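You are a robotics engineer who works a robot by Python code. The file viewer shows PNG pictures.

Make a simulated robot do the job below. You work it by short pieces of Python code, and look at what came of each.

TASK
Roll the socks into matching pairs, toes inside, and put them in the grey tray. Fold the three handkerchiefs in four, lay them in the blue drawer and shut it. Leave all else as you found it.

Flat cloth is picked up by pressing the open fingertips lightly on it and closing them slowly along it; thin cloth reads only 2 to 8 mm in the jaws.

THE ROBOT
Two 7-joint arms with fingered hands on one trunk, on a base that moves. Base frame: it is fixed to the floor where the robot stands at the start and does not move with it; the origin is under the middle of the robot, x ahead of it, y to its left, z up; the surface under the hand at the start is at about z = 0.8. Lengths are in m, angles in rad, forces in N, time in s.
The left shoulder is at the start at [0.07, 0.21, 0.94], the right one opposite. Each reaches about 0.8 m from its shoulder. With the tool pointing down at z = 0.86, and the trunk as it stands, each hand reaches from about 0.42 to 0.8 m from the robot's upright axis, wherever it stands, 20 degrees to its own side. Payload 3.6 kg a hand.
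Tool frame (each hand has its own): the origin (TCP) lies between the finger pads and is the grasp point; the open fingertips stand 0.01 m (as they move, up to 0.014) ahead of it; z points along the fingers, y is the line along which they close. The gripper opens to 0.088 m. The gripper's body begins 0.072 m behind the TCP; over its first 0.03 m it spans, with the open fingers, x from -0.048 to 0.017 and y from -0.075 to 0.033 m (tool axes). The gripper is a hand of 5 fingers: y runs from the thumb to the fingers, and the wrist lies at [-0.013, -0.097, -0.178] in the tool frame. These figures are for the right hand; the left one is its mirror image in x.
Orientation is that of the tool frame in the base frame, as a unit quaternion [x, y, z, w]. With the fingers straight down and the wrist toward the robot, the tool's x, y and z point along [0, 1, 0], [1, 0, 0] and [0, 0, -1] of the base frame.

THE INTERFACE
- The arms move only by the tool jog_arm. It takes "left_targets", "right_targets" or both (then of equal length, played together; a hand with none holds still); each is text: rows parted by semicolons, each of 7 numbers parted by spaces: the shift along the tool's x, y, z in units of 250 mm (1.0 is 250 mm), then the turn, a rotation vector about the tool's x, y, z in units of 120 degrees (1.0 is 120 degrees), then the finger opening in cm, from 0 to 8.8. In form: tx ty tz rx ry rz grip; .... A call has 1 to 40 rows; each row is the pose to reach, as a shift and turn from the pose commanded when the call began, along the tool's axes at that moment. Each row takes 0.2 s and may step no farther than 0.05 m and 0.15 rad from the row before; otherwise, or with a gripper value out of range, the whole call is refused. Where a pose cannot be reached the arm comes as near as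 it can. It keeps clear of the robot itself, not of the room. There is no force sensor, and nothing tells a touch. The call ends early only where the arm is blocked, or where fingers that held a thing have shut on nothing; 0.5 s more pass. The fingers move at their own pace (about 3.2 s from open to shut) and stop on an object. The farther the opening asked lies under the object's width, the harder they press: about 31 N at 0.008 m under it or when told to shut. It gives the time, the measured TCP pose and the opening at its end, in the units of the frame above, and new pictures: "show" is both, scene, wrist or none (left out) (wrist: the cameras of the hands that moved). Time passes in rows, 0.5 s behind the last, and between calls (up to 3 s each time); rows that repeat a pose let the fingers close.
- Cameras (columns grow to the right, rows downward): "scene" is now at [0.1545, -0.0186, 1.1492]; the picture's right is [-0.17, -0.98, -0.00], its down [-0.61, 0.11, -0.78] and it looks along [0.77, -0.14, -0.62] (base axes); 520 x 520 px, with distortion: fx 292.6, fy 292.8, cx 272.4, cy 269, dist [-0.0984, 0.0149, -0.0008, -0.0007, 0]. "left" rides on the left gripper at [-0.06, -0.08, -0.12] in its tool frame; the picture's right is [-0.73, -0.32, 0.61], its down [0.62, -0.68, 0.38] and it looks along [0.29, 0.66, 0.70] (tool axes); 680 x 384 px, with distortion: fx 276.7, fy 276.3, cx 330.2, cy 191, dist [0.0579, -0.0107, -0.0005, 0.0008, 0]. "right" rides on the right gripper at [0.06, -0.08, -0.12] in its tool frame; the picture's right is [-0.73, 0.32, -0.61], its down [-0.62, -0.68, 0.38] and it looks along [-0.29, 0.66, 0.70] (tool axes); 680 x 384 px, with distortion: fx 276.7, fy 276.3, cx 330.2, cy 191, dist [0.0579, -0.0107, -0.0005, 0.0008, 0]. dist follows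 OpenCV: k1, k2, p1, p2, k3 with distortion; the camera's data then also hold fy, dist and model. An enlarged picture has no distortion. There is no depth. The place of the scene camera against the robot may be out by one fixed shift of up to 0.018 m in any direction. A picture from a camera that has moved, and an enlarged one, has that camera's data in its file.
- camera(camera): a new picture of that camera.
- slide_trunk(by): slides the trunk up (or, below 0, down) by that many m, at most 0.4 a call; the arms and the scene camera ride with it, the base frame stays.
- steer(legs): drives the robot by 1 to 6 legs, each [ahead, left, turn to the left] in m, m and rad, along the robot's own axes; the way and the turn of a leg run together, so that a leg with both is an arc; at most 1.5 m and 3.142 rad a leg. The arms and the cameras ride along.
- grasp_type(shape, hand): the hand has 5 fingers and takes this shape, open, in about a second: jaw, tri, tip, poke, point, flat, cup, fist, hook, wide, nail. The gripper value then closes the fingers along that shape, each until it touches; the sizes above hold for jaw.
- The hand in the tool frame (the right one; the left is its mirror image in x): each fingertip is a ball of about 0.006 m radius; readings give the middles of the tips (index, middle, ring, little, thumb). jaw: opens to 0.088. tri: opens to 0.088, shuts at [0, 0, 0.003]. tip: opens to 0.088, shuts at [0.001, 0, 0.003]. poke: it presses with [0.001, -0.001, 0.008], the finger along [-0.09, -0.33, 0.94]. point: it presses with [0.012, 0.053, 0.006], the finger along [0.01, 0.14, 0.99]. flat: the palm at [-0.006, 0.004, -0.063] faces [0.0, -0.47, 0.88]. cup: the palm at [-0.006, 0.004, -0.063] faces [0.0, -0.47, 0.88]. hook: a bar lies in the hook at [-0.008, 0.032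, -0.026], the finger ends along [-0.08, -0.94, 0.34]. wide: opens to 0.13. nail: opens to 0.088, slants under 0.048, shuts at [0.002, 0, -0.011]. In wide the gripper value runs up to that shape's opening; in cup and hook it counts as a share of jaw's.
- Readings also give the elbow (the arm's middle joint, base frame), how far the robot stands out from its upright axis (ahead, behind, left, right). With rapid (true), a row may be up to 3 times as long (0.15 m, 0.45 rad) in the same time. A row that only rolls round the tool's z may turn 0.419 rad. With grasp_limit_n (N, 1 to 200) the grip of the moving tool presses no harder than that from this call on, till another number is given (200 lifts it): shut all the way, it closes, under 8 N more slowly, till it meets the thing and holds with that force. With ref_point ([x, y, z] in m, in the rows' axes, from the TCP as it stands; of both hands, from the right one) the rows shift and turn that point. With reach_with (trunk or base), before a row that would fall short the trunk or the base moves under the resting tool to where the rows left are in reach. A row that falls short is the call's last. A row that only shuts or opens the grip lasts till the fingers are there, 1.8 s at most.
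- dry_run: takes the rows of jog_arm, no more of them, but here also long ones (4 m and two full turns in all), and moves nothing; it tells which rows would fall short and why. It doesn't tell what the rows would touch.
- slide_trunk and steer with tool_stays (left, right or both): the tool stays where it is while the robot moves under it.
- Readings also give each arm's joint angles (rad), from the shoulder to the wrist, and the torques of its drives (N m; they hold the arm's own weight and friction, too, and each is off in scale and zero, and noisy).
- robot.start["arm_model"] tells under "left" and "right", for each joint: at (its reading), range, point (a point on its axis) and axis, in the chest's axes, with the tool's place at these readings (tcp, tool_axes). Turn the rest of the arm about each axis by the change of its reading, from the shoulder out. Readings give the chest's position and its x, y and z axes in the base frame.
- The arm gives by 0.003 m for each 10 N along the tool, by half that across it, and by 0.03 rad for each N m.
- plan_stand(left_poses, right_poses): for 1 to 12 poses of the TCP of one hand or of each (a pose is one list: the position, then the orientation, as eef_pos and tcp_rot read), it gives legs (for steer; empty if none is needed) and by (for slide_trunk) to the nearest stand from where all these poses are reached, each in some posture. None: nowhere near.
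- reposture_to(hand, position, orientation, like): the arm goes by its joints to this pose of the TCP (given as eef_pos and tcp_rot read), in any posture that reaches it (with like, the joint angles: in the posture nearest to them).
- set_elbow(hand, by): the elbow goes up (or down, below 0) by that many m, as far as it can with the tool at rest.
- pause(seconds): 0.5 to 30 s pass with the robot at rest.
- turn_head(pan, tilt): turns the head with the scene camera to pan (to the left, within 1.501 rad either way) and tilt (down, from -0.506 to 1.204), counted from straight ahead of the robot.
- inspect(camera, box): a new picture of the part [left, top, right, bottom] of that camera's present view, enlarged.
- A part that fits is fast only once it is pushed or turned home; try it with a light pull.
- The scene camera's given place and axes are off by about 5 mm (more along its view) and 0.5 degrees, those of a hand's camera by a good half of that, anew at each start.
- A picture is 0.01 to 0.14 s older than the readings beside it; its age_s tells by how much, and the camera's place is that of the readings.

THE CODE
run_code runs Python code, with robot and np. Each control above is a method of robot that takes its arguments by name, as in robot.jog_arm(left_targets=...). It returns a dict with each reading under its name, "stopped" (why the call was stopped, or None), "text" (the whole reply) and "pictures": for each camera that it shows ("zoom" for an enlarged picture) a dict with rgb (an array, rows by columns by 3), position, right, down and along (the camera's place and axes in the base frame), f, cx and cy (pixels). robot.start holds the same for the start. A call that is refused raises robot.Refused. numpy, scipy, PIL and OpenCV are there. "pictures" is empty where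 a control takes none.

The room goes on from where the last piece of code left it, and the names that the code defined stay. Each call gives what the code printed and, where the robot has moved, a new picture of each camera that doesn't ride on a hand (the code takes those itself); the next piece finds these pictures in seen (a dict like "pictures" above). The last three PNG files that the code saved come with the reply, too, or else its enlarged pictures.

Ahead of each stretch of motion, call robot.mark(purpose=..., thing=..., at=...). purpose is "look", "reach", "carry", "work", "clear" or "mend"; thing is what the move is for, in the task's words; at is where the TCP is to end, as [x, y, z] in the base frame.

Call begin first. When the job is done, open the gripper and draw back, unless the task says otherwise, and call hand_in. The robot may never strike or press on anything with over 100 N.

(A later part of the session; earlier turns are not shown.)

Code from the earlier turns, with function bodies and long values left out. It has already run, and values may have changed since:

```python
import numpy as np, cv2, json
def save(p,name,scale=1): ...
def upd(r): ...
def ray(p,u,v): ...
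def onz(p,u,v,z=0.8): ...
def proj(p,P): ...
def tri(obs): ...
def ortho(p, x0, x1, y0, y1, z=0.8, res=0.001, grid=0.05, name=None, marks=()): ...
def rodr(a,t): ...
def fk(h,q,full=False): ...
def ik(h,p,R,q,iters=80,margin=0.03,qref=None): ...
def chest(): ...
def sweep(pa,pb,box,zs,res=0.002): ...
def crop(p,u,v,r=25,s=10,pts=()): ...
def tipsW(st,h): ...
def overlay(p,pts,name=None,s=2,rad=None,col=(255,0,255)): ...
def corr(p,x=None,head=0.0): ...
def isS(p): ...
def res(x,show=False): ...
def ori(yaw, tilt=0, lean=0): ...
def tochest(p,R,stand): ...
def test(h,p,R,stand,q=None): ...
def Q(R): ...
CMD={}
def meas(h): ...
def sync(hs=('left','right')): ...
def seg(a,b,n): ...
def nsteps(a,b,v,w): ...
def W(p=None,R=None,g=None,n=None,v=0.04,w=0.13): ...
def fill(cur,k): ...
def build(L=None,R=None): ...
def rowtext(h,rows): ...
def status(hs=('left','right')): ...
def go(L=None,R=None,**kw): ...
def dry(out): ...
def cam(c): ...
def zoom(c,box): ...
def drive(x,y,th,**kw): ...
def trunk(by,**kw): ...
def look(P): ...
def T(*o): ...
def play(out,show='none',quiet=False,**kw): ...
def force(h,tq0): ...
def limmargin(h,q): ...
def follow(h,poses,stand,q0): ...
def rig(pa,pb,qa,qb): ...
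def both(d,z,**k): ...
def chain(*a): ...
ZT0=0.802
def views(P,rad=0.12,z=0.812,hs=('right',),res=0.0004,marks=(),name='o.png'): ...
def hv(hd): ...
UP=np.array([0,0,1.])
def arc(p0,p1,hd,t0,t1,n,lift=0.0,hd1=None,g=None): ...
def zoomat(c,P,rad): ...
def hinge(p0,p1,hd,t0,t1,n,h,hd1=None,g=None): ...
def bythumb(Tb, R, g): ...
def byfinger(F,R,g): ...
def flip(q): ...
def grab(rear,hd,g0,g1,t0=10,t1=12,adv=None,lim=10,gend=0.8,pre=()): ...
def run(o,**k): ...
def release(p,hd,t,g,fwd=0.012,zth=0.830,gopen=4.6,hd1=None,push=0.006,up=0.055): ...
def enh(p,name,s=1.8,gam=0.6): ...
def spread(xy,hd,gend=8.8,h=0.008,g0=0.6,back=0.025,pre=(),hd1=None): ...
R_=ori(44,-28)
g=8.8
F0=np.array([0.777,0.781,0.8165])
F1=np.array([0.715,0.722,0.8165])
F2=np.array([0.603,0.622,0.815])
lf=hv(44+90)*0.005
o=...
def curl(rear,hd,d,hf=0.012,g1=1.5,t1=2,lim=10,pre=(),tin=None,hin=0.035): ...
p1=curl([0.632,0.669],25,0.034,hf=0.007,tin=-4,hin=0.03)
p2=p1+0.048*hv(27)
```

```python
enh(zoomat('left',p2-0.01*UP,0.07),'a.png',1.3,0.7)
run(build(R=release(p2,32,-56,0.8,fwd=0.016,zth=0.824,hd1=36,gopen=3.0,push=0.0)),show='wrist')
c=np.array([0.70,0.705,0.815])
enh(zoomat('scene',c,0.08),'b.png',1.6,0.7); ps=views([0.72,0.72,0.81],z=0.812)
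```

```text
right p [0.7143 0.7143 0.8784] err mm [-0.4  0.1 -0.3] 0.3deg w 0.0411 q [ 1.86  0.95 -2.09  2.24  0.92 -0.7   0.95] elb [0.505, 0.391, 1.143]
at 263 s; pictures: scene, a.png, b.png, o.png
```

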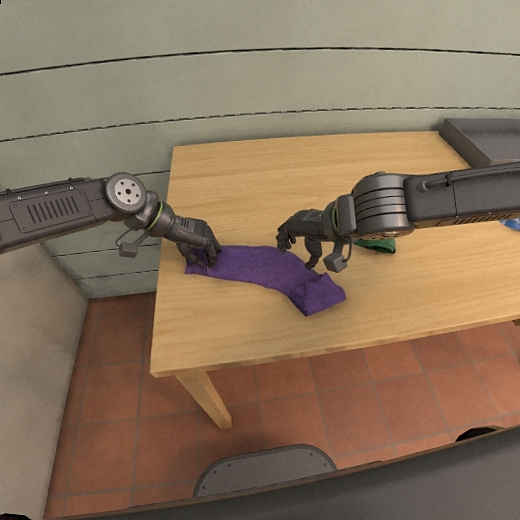

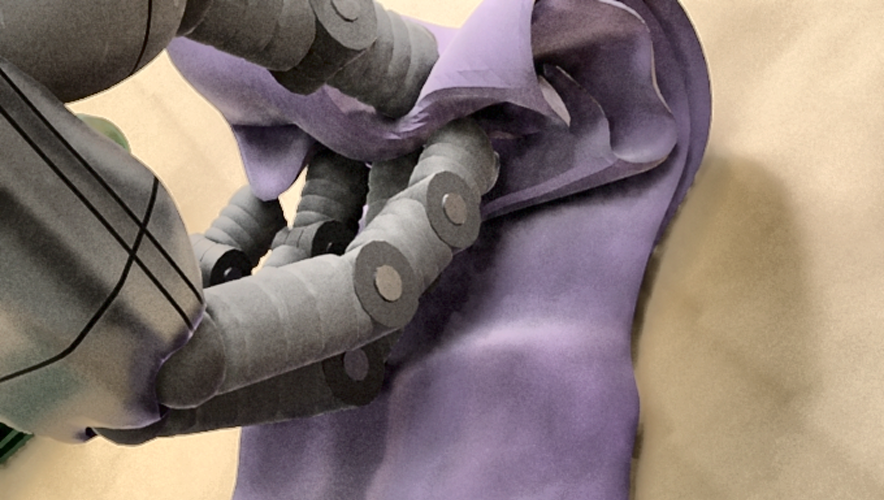

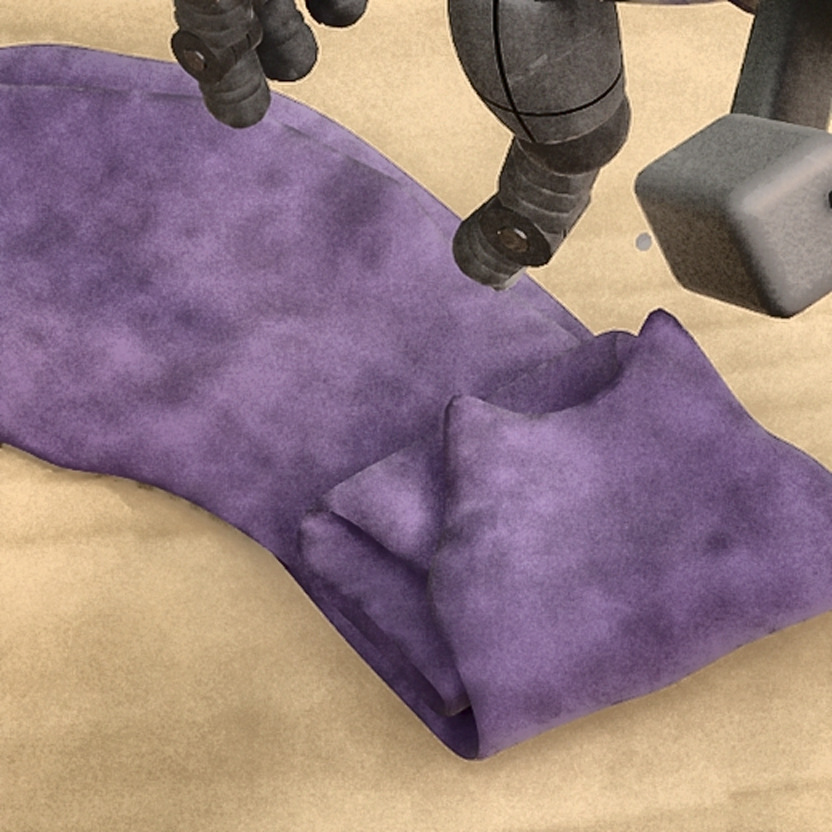

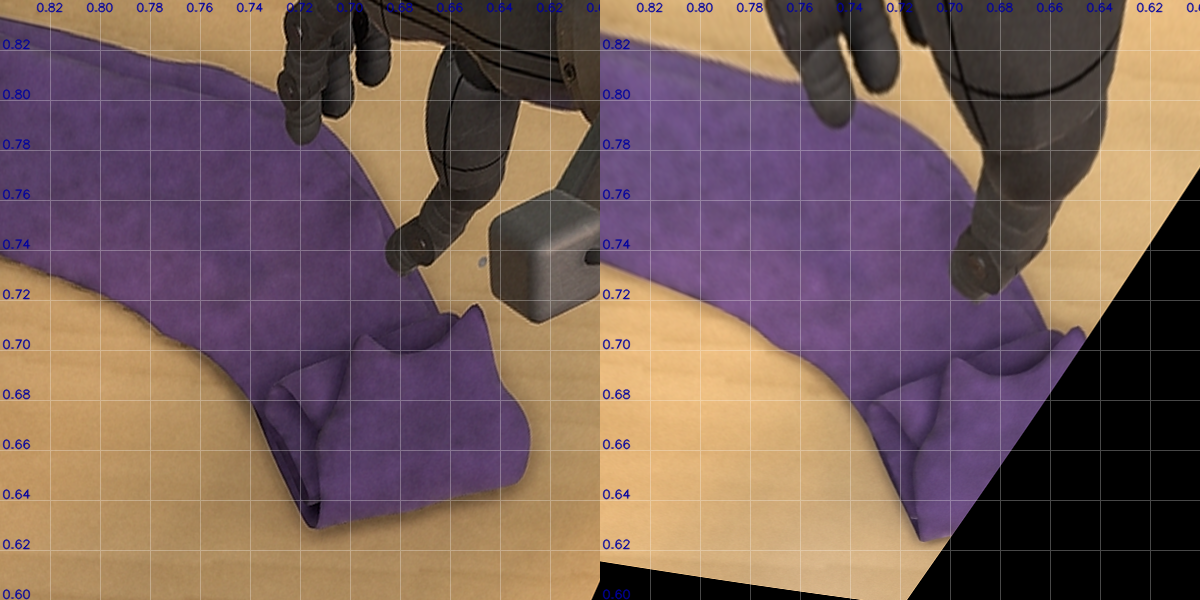

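```python
def grab2(rear,hd,g0,g1,t0,t1,adv,tin=None,hin=0.03,lim=10,gend=0.6):
    u=hv(hd); Tb=np.array([rear[0],rear[1],ZT0])-0.011*u+0.0055*UP
    R0=ori(hd,t0); p0=bythumb(Tb,R0,g0); R1=ori(hd,t1); p1=bythumb(Tb+adv*u,R1,g1)
    run(build(R=[W(p0+hin*UP,R0 if tin is None else ori(hd+4,tin),g0,n=3),W(p0,R0,v=0.012),W(p1,R1,g1,n=int((g0-g1)/0.5)+1),W(g=gend,n=2)]),show='wrist',grasp_limit_n=lim); return p1
robot.mark(purpose='work',thing='purple socks',at=[0.715,0.71,0.83])
p1=grab2([0.633,0.673],24,4.4,1.5,11,16,0.023,tin=-4)
enh(zoomat('scene',p1,0.07),'a.png',1.4,0.7)
p2=p1+0.062*hv(29); p2[2]=0.834
run(build(R=hinge(p1,p2,24,16,-58,11,0.020,hd1=38)),show='wrist')
enh(zoomat('left',p2-0.01*UP,0.07),'b.png',1.3,0.7); enh(zoomat('scene',p2,0.08),'c.png',1.5,0.7)
```

```text
right p [0.6555 0.6837 0.8138] err mm [-0.3  0.6  0.5] 0.1deg w 0.0104 q [ 1.46  1.17 -2.1   2.47  0.02 -0.88  1.48] elb [0.45, 0.356, 1.071]
right p [0.7099 0.7135 0.8338] err mm [-0.1  0.3 -0.2] 0.2deg w 0.0085 q [ 1.79  0.23 -2.22  1.39  2.03 -1.39  0.24] elb [0.619, 0.573, 1.151]
at 270 s; pictures: scene, a.png, b.png, c.png
```

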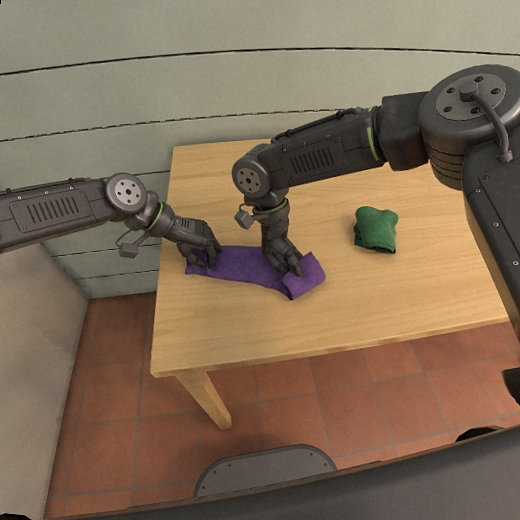

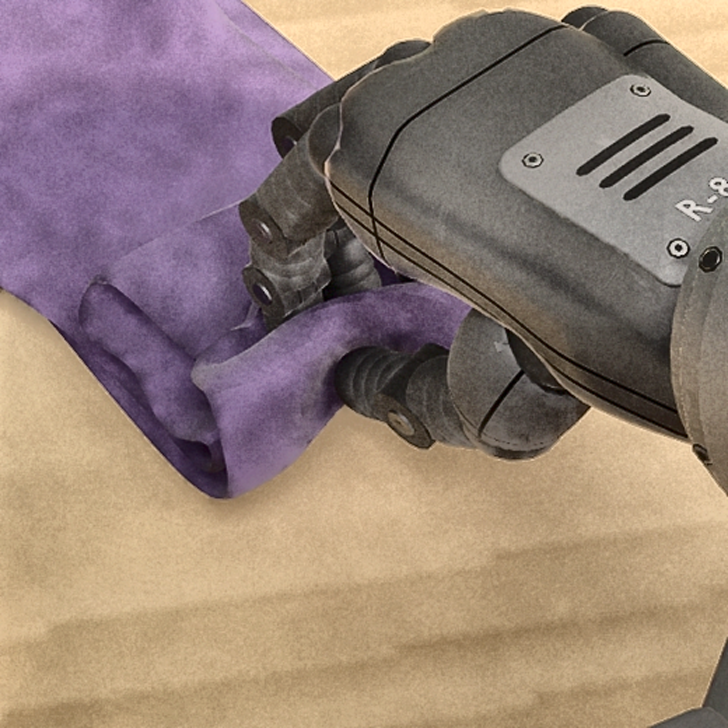

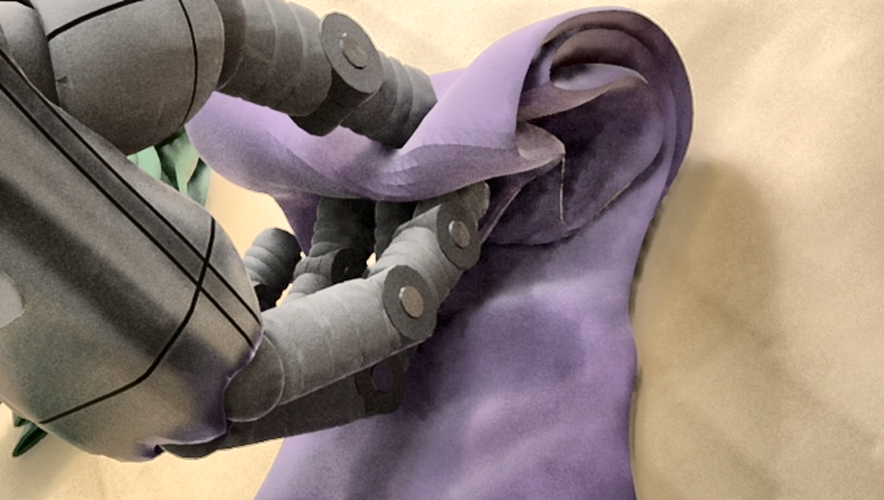

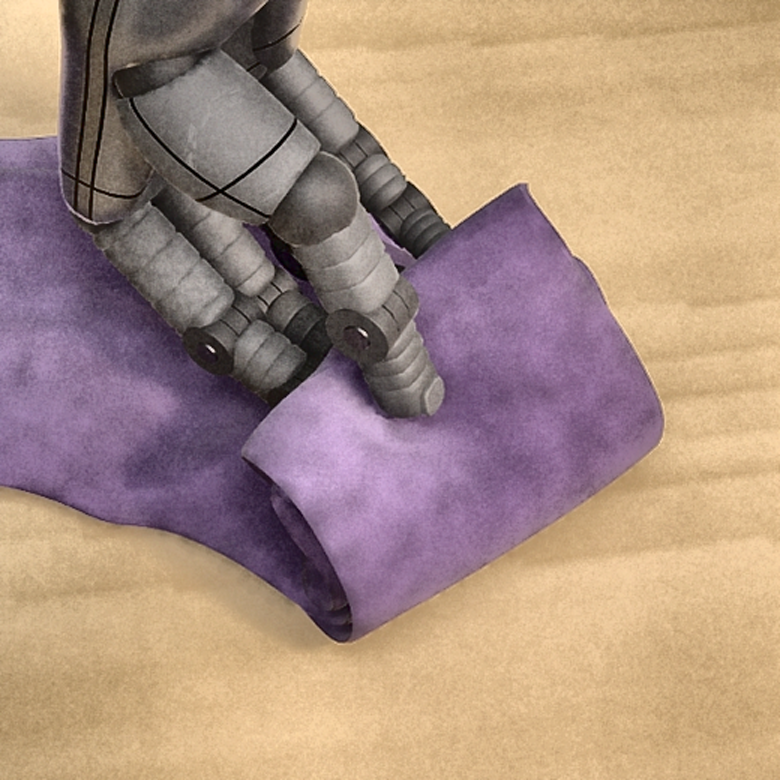

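```python
p3=p2+0.024*hv(34); p3[2]=0.833
run(build(R=[W(p3,ori(42,-54),v=0.008)]),show='wrist')
enh(zoomat('left',p3-0.012*UP,0.07),'a.png',1.3,0.7)
run(build(R=release(p3,42,-54,0.85,fwd=0.004,zth=0.821,hd1=44,gopen=3.2,push=0.0)),show='wrist')
c=np.array([0.72,0.72,0.815])
enh(zoomat('scene',c,0.08),'b.png',1.6,0.7); ps=views([0.73,0.73,0.81],z=0.812)
```

```text
right p [0.7293 0.7263 0.8325] err mm [-0.6 -0.3 -0.5] 0.3deg w 0.0085 q [ 1.78  0.2  -2.2   1.34  2.   -1.37  0.18] elb [0.621, 0.583, 1.147]
right p [0.7353 0.7325 0.8759] err mm [-0.6 -0.3  0.3] 0.2deg w 0.0437 q [ 1.83  0.87 -2.07  2.12  1.08 -0.59  0.71] elb [0.524, 0.406, 1.143]
at 275 s; pictures: scene, a.png, b.png, o.png
```

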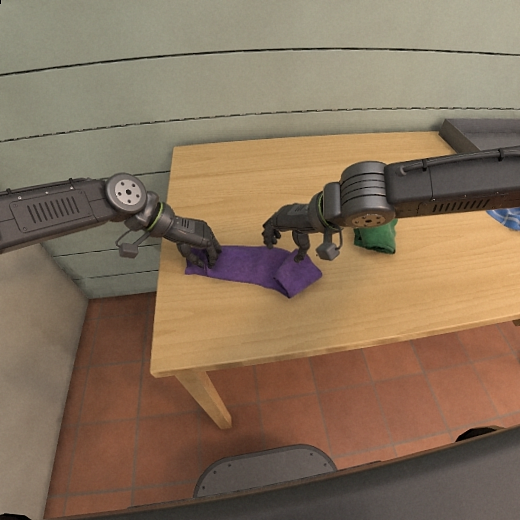

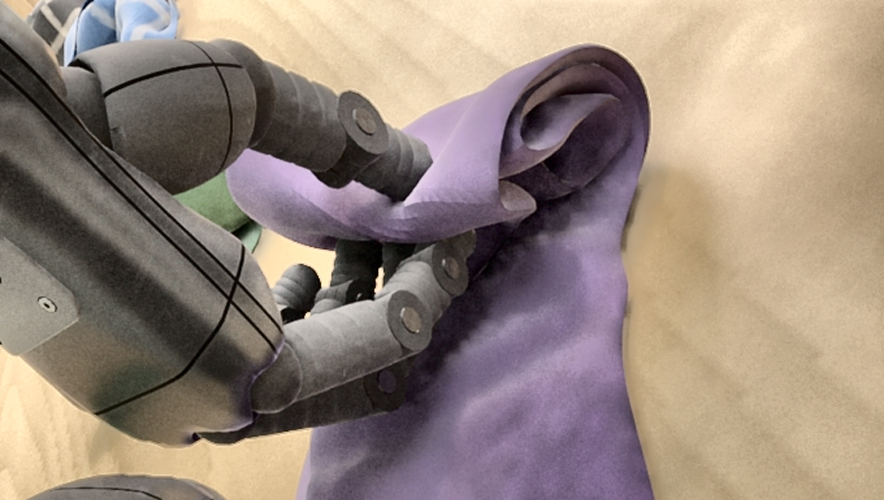

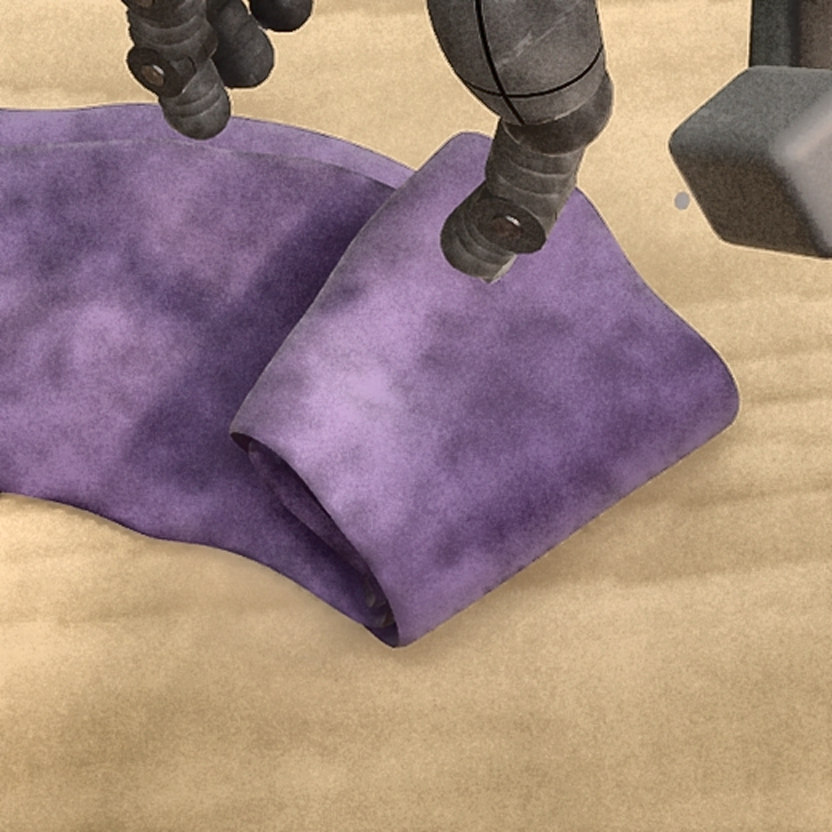

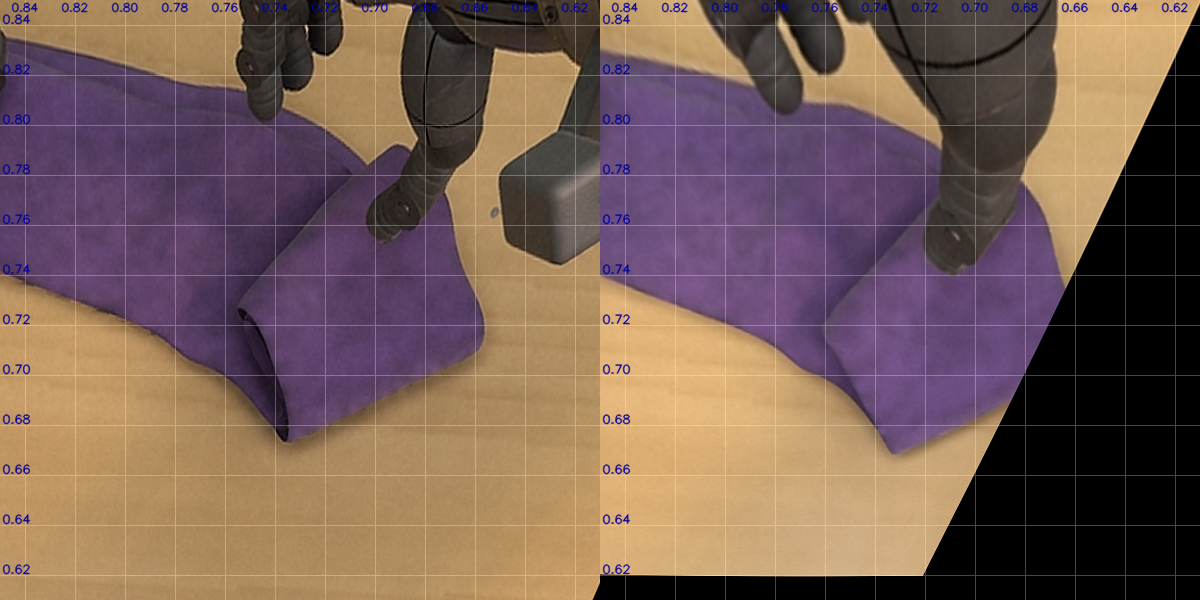

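```python
robot.mark(purpose='work',thing='purple socks',at=[0.76,0.765,0.83])
p1=grab2([0.687,0.696],27,4.9,1.6,6,13,0.028,tin=0)
enh(zoomat('scene',p1,0.07),'a.png',1.4,0.7)
p2=p1+0.062*hv(52); p2[2]=0.835
run(build(R=hinge(p1,p2,27,13,-56,12,0.022,hd1=72)),show='wrist')
enh(zoomat('left',p2-0.01*UP,0.06),'b.png',1.3,0.7); enh(zoomat('scene',p2,0.08),'c.png',1.5,0.7)
```

```text
right p [0.7148 0.71   0.8151] err mm [0.5 0.1 2.4] 0.6deg w 0.017 q [ 1.48  1.   -1.98  2.26  0.29 -0.8   1.35] elb [0.498, 0.384, 1.071]
right p [0.7522 0.7589 0.8343] err mm [-0.3  0.1 -0.7] 0.2deg w 0.0104 q [ 1.75  0.04 -2.16  1.25  1.88 -1.42 -0.22] elb [0.627, 0.634, 1.139]
at 283 s; pictures: scene, a.png, b.png, c.png
```

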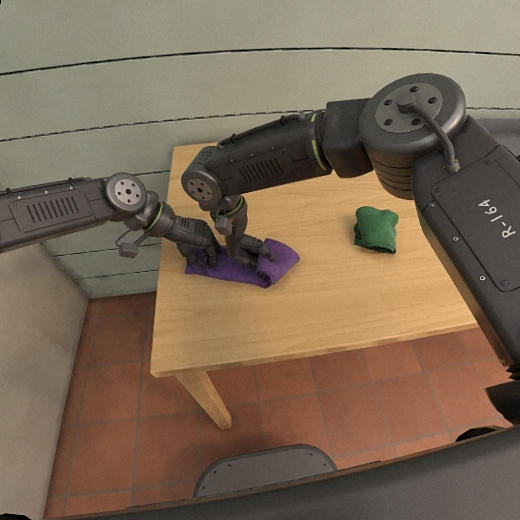

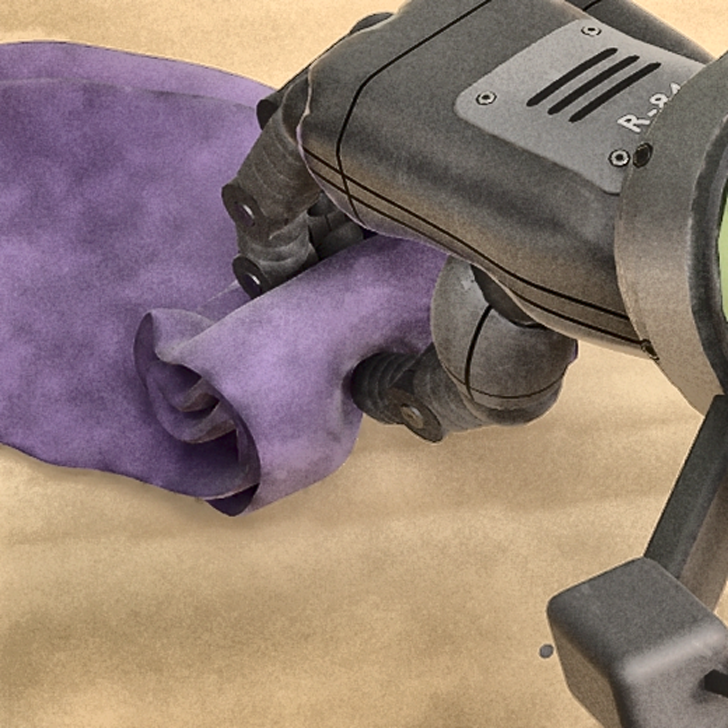

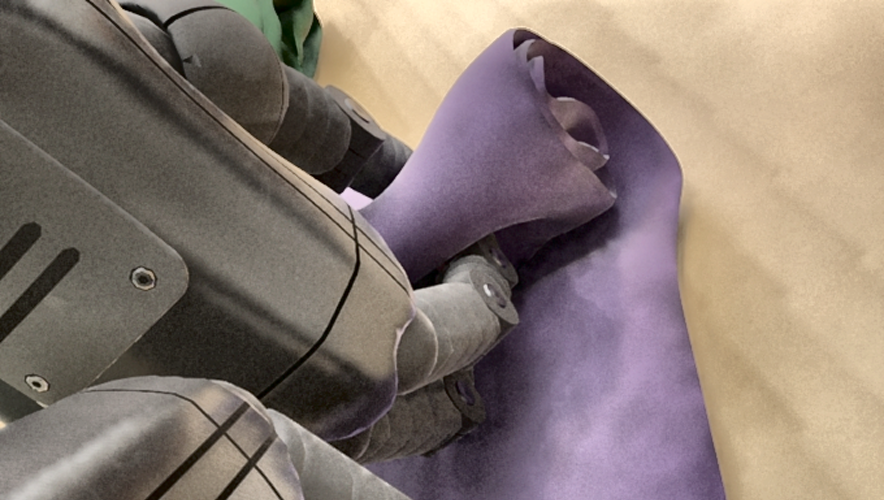

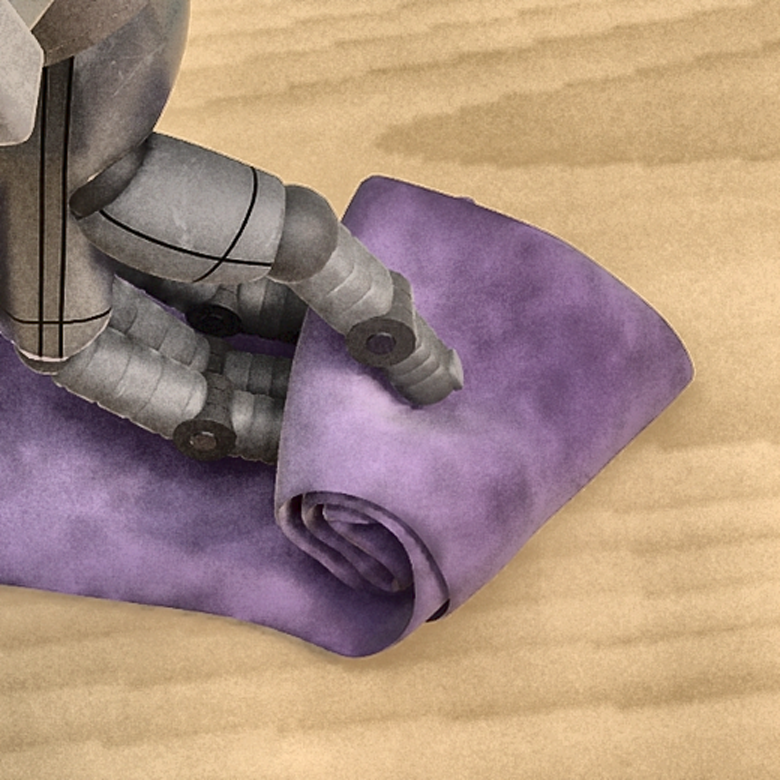

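```python
pL=CMD['left'][0].copy()
run(build(L=[W(pL+[0,0.008,0.003],g=2.6,n=6),W(pL+[0,0.02,0.04],v=0.015),W([0.80,1.07,0.90],ori(-92,8),4.0)]))
run(build(R=release(p2,72,-56,1.04,fwd=0.005,zth=0.823,hd1=74,gopen=3.4,push=0.0)),show='wrist')
c=np.array([0.755,0.765,0.815])
enh(zoomat('scene',c,0.08),'b.png',1.6,0.7); ps=views([0.77,0.82,0.81],z=0.812)
```

```text
left p [0.8    1.0709 0.9   ] err mm [0.  0.9 0. ] 0.2deg w 0.04 q [ 1.64  1.   -1.8   1.4   2.42 -1.17 -1.39] elb [0.541, 1.288, 1.109]
right p [0.7548 0.7684 0.8767] err mm [-0.3 -0.4 -0.8] 0.4deg w 0.0451 q [ 1.67  0.75 -1.87  1.81  1.9  -0.64 -0.48] elb [0.555, 0.435, 1.116]
at 290 s; pictures: scene, b.png, o.png
```

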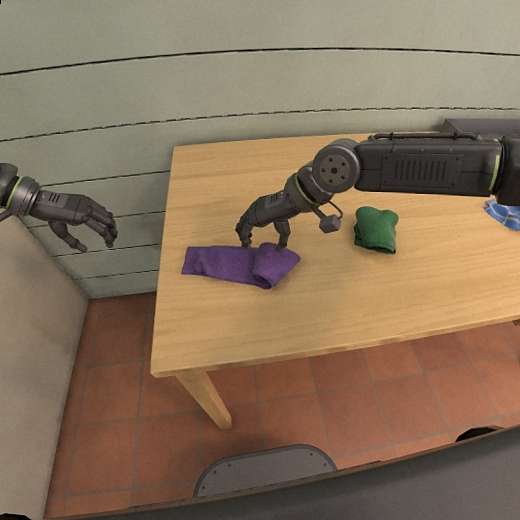

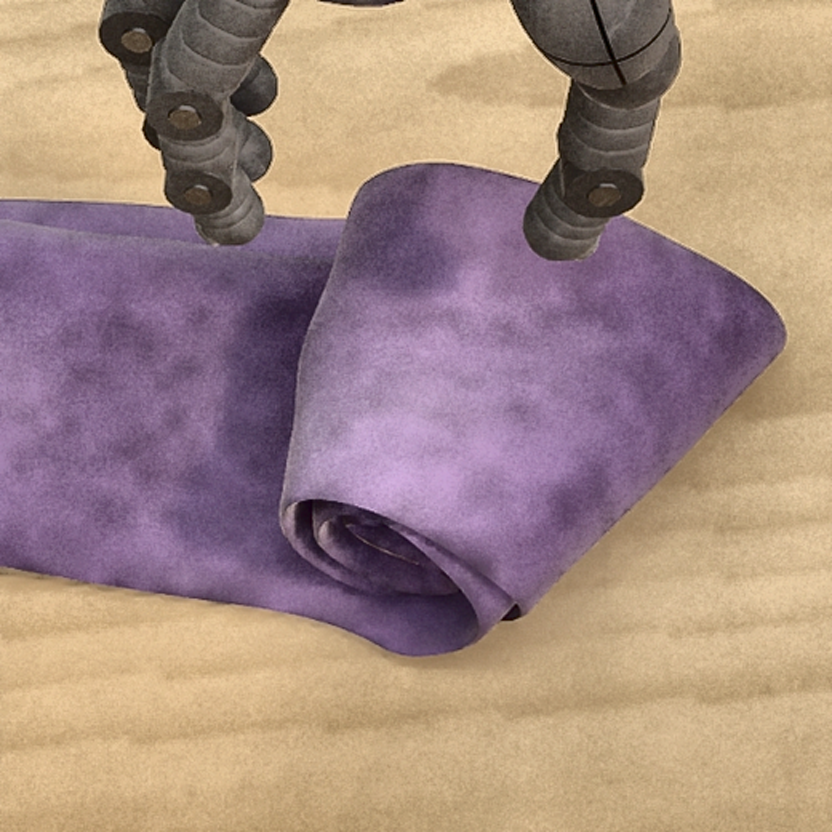

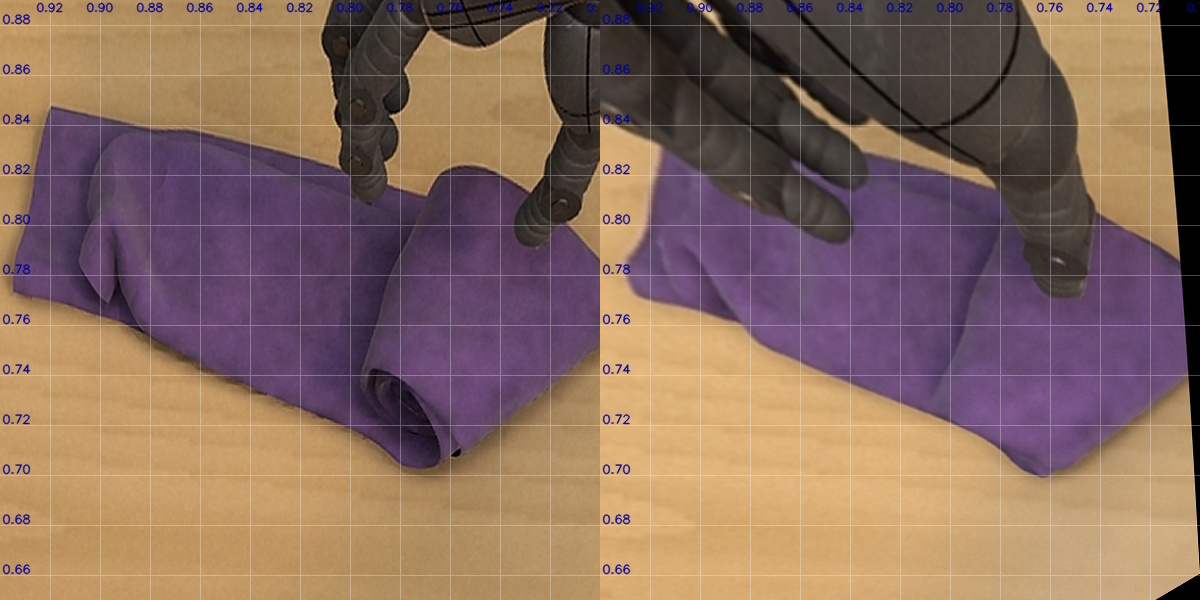

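```python
robot.mark(purpose='work',thing='purple socks',at=[0.778,0.82,0.835])
p1=grab2([0.741,0.715],58,5.9,1.9,6,13,0.035,tin=2,hin=0.04)
enh(zoomat('scene',p1,0.075),'a.png',1.4,0.7)
p2=p1+0.055*hv(76); p2[2]=0.837
run(build(R=hinge(p1,p2,58,13,-54,12,0.020,hd1=82)),show='wrist')
enh(zoomat('left',p2-0.01*UP,0.07),'b.png',1.3,0.7); enh(zoomat('scene',p2,0.08),'c.png',1.5,0.7)
```

```text
right p [0.762  0.7482 0.8158] err mm [0.3 0.  2.8] 0.3deg w 0.0218 q [ 1.6   0.83 -2.04  1.88  1.4  -0.26  0.05] elb [0.538, 0.416, 1.093]
right p [0.7753 0.8017 0.8362] err mm [ 0.3  0.1 -0.8] 0.3deg w 0.0126 q [ 1.72 -0.09 -2.14  1.08  1.87 -1.42 -0.4 ] elb [0.625, 0.673, 1.129]
at 298 s; pictures: scene, a.png, b.png, c.png
```

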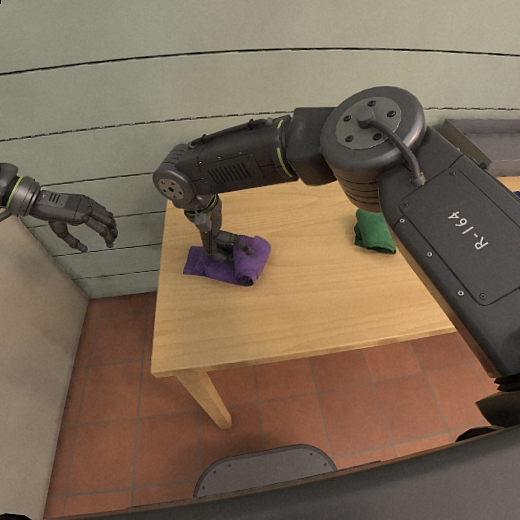

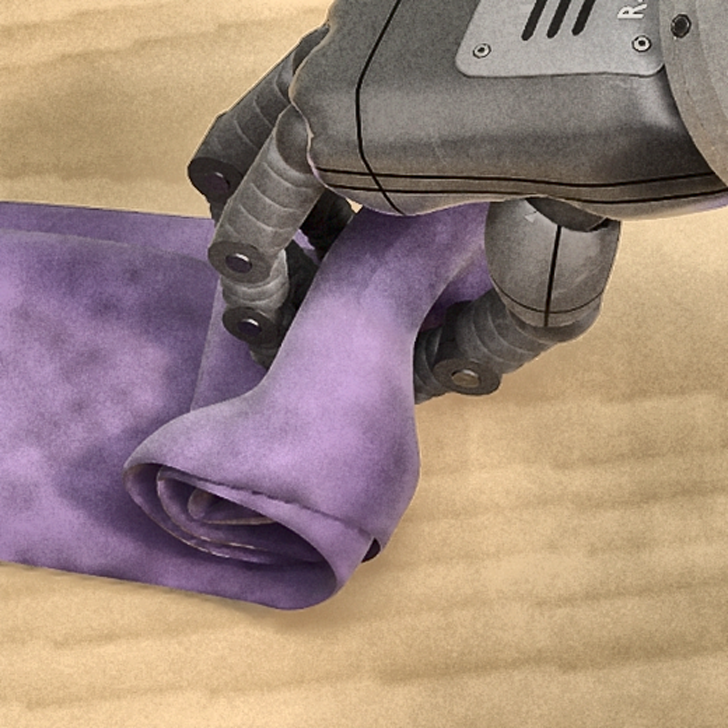

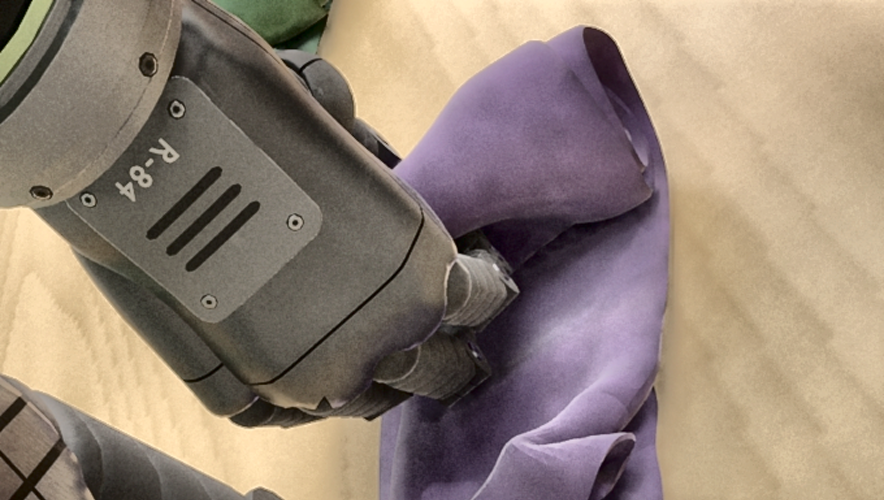

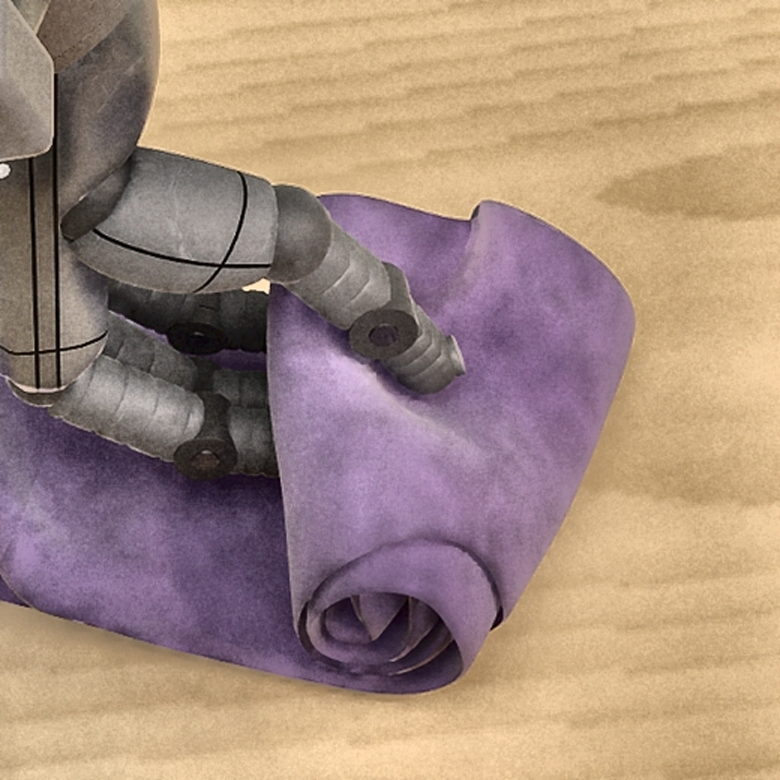

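```python
run(build(R=release(p2,82,-54,1.26,fwd=0.010,zth=0.828,hd1=80,gopen=3.8,push=0.002)),show='wrist')
c=np.array([0.77,0.815,0.815])
enh(zoomat('scene',c,0.085),'b.png',1.6,0.7); enh(zoomat('left',c,0.09),'a.png',1.3,0.7); ps=views([0.78,0.84,0.81],z=0.812)
```

```text
right p [0.7791 0.8198 0.8825] err mm [0.5 0.1 0.2] 0.3deg w 0.0496 q [ 1.6   0.57 -1.76  1.62  1.97 -0.74 -0.6 ] elb [0.588, 0.481, 1.103]
at 305 s; pictures: scene, b.png, a.png, o.png
```

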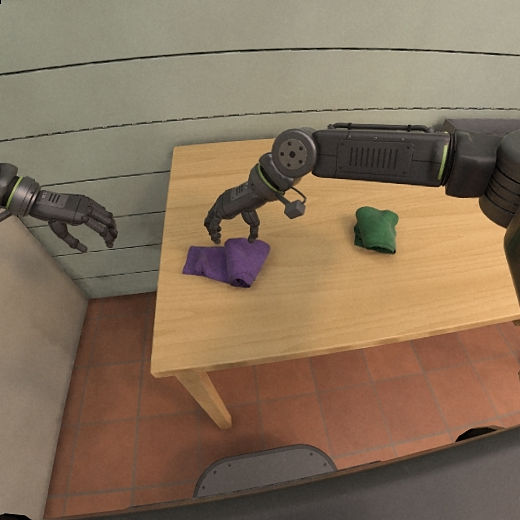

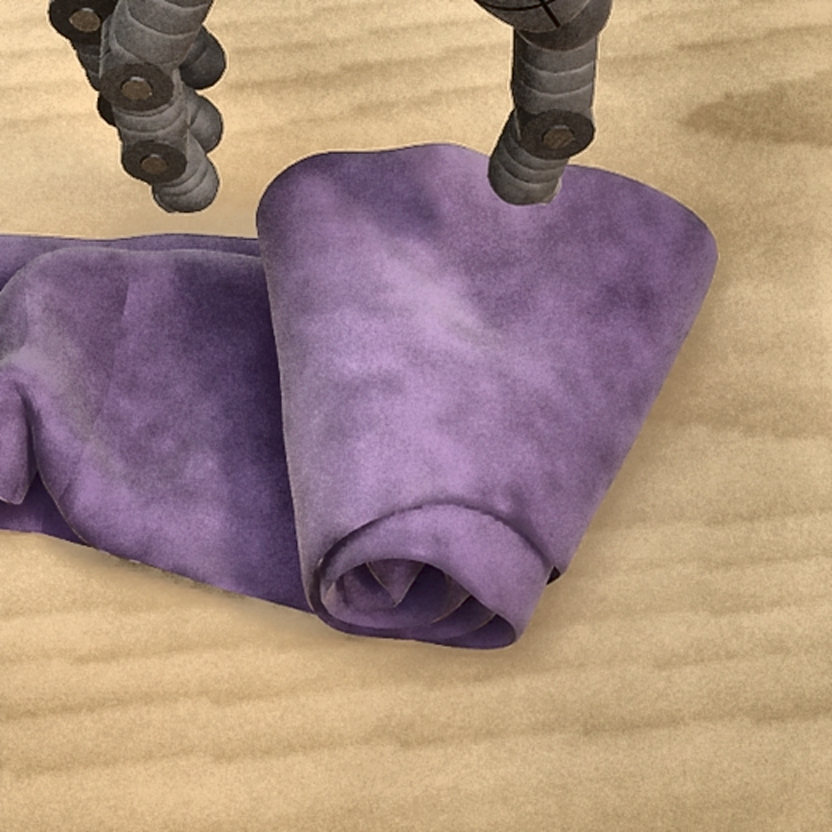

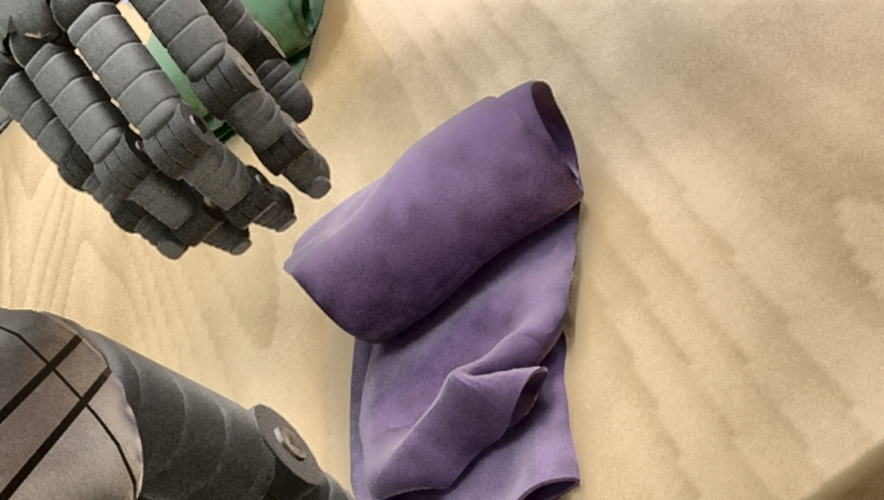

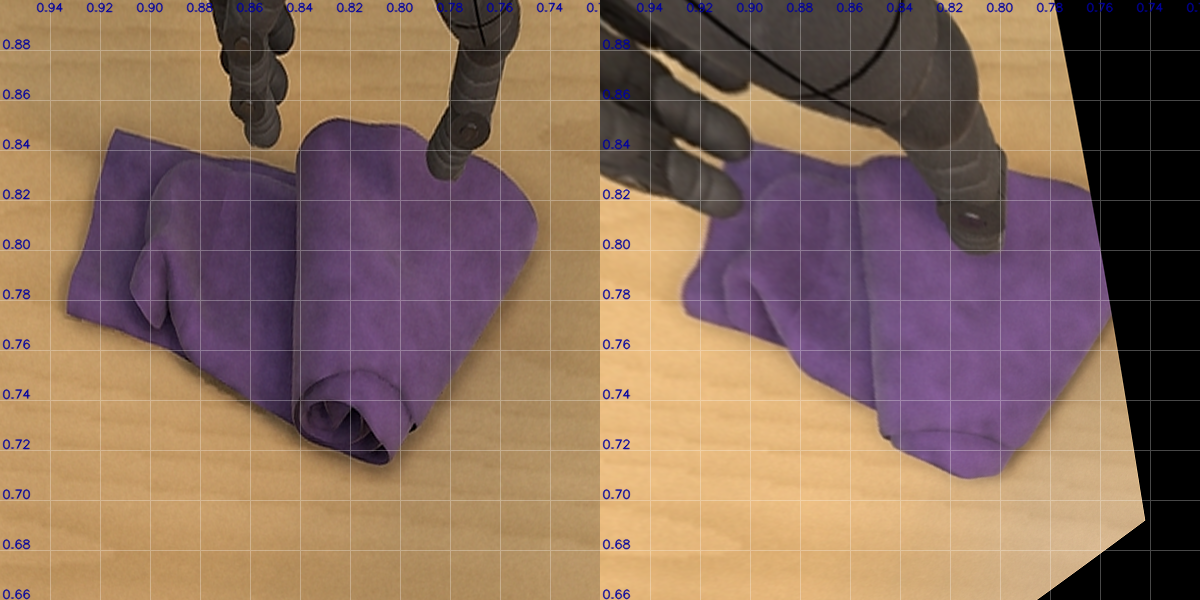

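```python
robot.mark(purpose='work',thing='purple socks',at=[0.79,0.875,0.838])
p1=grab2([0.764,0.769],72,6.4,2.1,6,14,0.038,tin=2,hin=0.045)
enh(zoomat('scene',p1,0.075),'a.png',1.4,0.7)
p2=p1+0.056*hv(70); p2[2]=0.838
run(build(R=hinge(p1,p2,72,14,-48,12,0.020,hd1=80)),show='wrist')
enh(zoomat('left',p2-0.01*UP,0.08),'b.png',1.3,0.7); enh(zoomat('scene',p2,0.085),'c.png',1.5,0.7)
```

```text
right p [0.7777 0.8103 0.8164] err mm [0.4 0.4 2.8] 0.3deg w 0.0241 q [ 1.42  0.66 -1.78  1.66  1.9  -0.44 -0.61] elb [0.569, 0.458, 1.055]
right p [0.7973 0.8633 0.8379] err mm [ 0.9  0.8 -0.1] 0.2deg w 0.0126 q [ 1.66 -0.29 -2.17  0.72  2.02 -1.4  -0.53] elb [0.613, 0.732, 1.11]
at 313 s; pictures: scene, a.png, b.png, c.png
```

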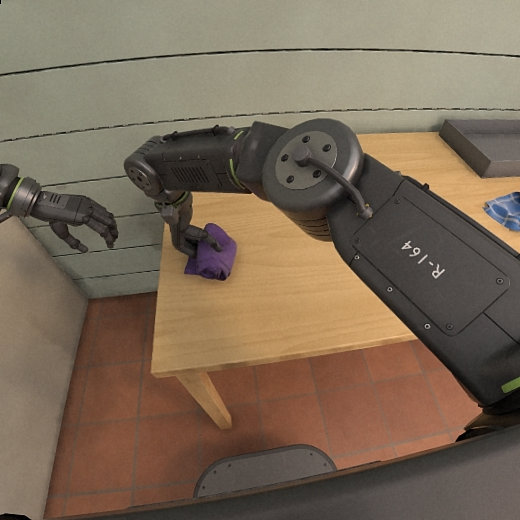

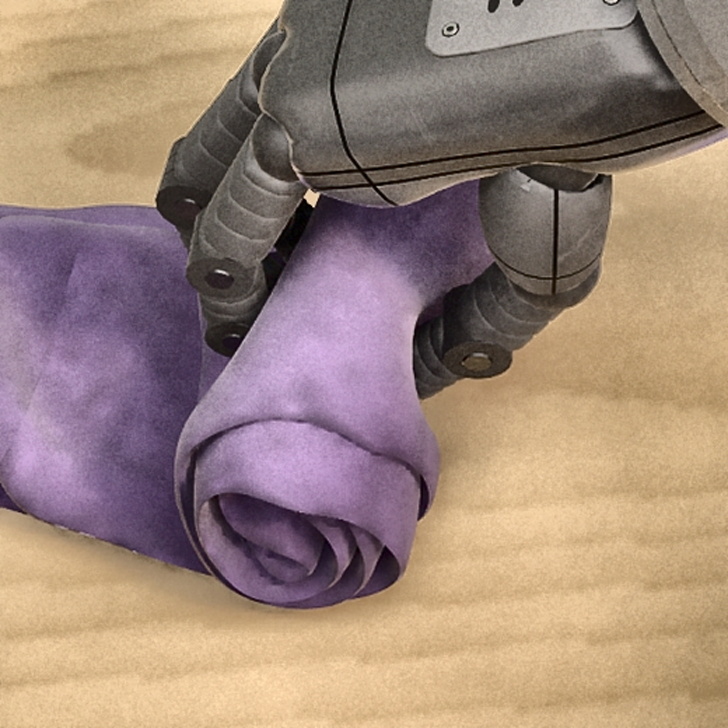

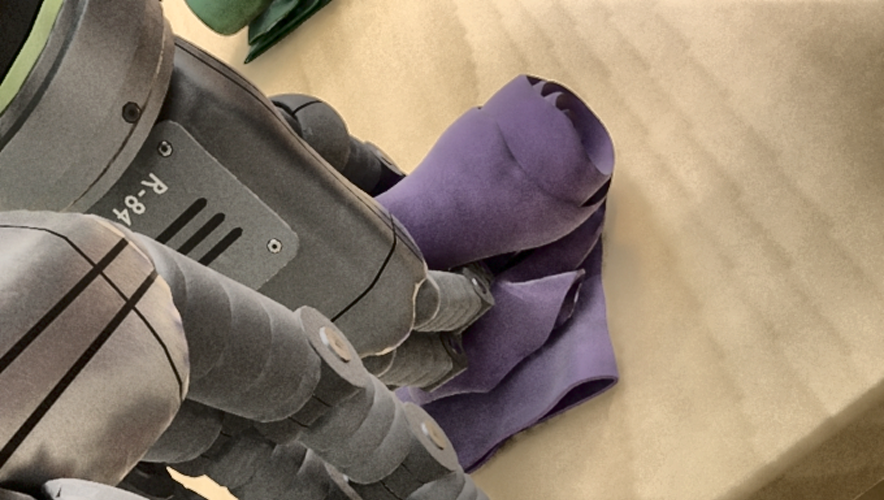

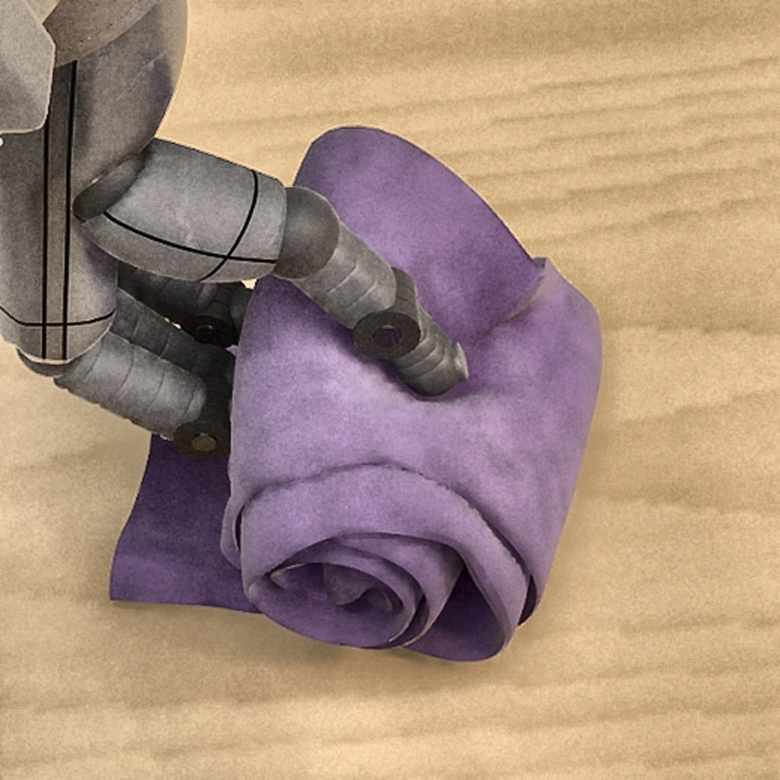

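```python
run(build(R=release(p2,80,-48,1.26,fwd=0.012,zth=0.832,hd1=80,gopen=4.2,push=0.003)),show='wrist')
c=np.array([0.79,0.875,0.815])
enh(zoomat('scene',c,0.085),'b.png',1.6,0.7); enh(zoomat('left',c,0.09),'a.png',1.3,0.7); ps=views([0.79,0.87,0.81],z=0.812)
```

```text
right p [0.8009 0.8853 0.8859] err mm [ 0.5  0.6 -0.2] 0.2deg w 0.054 q [ 1.48  0.36 -1.58  1.42  1.82 -0.85 -0.51] elb [0.613, 0.54, 1.074]
at 317 s; pictures: scene, b.png, a.png, o.png
```

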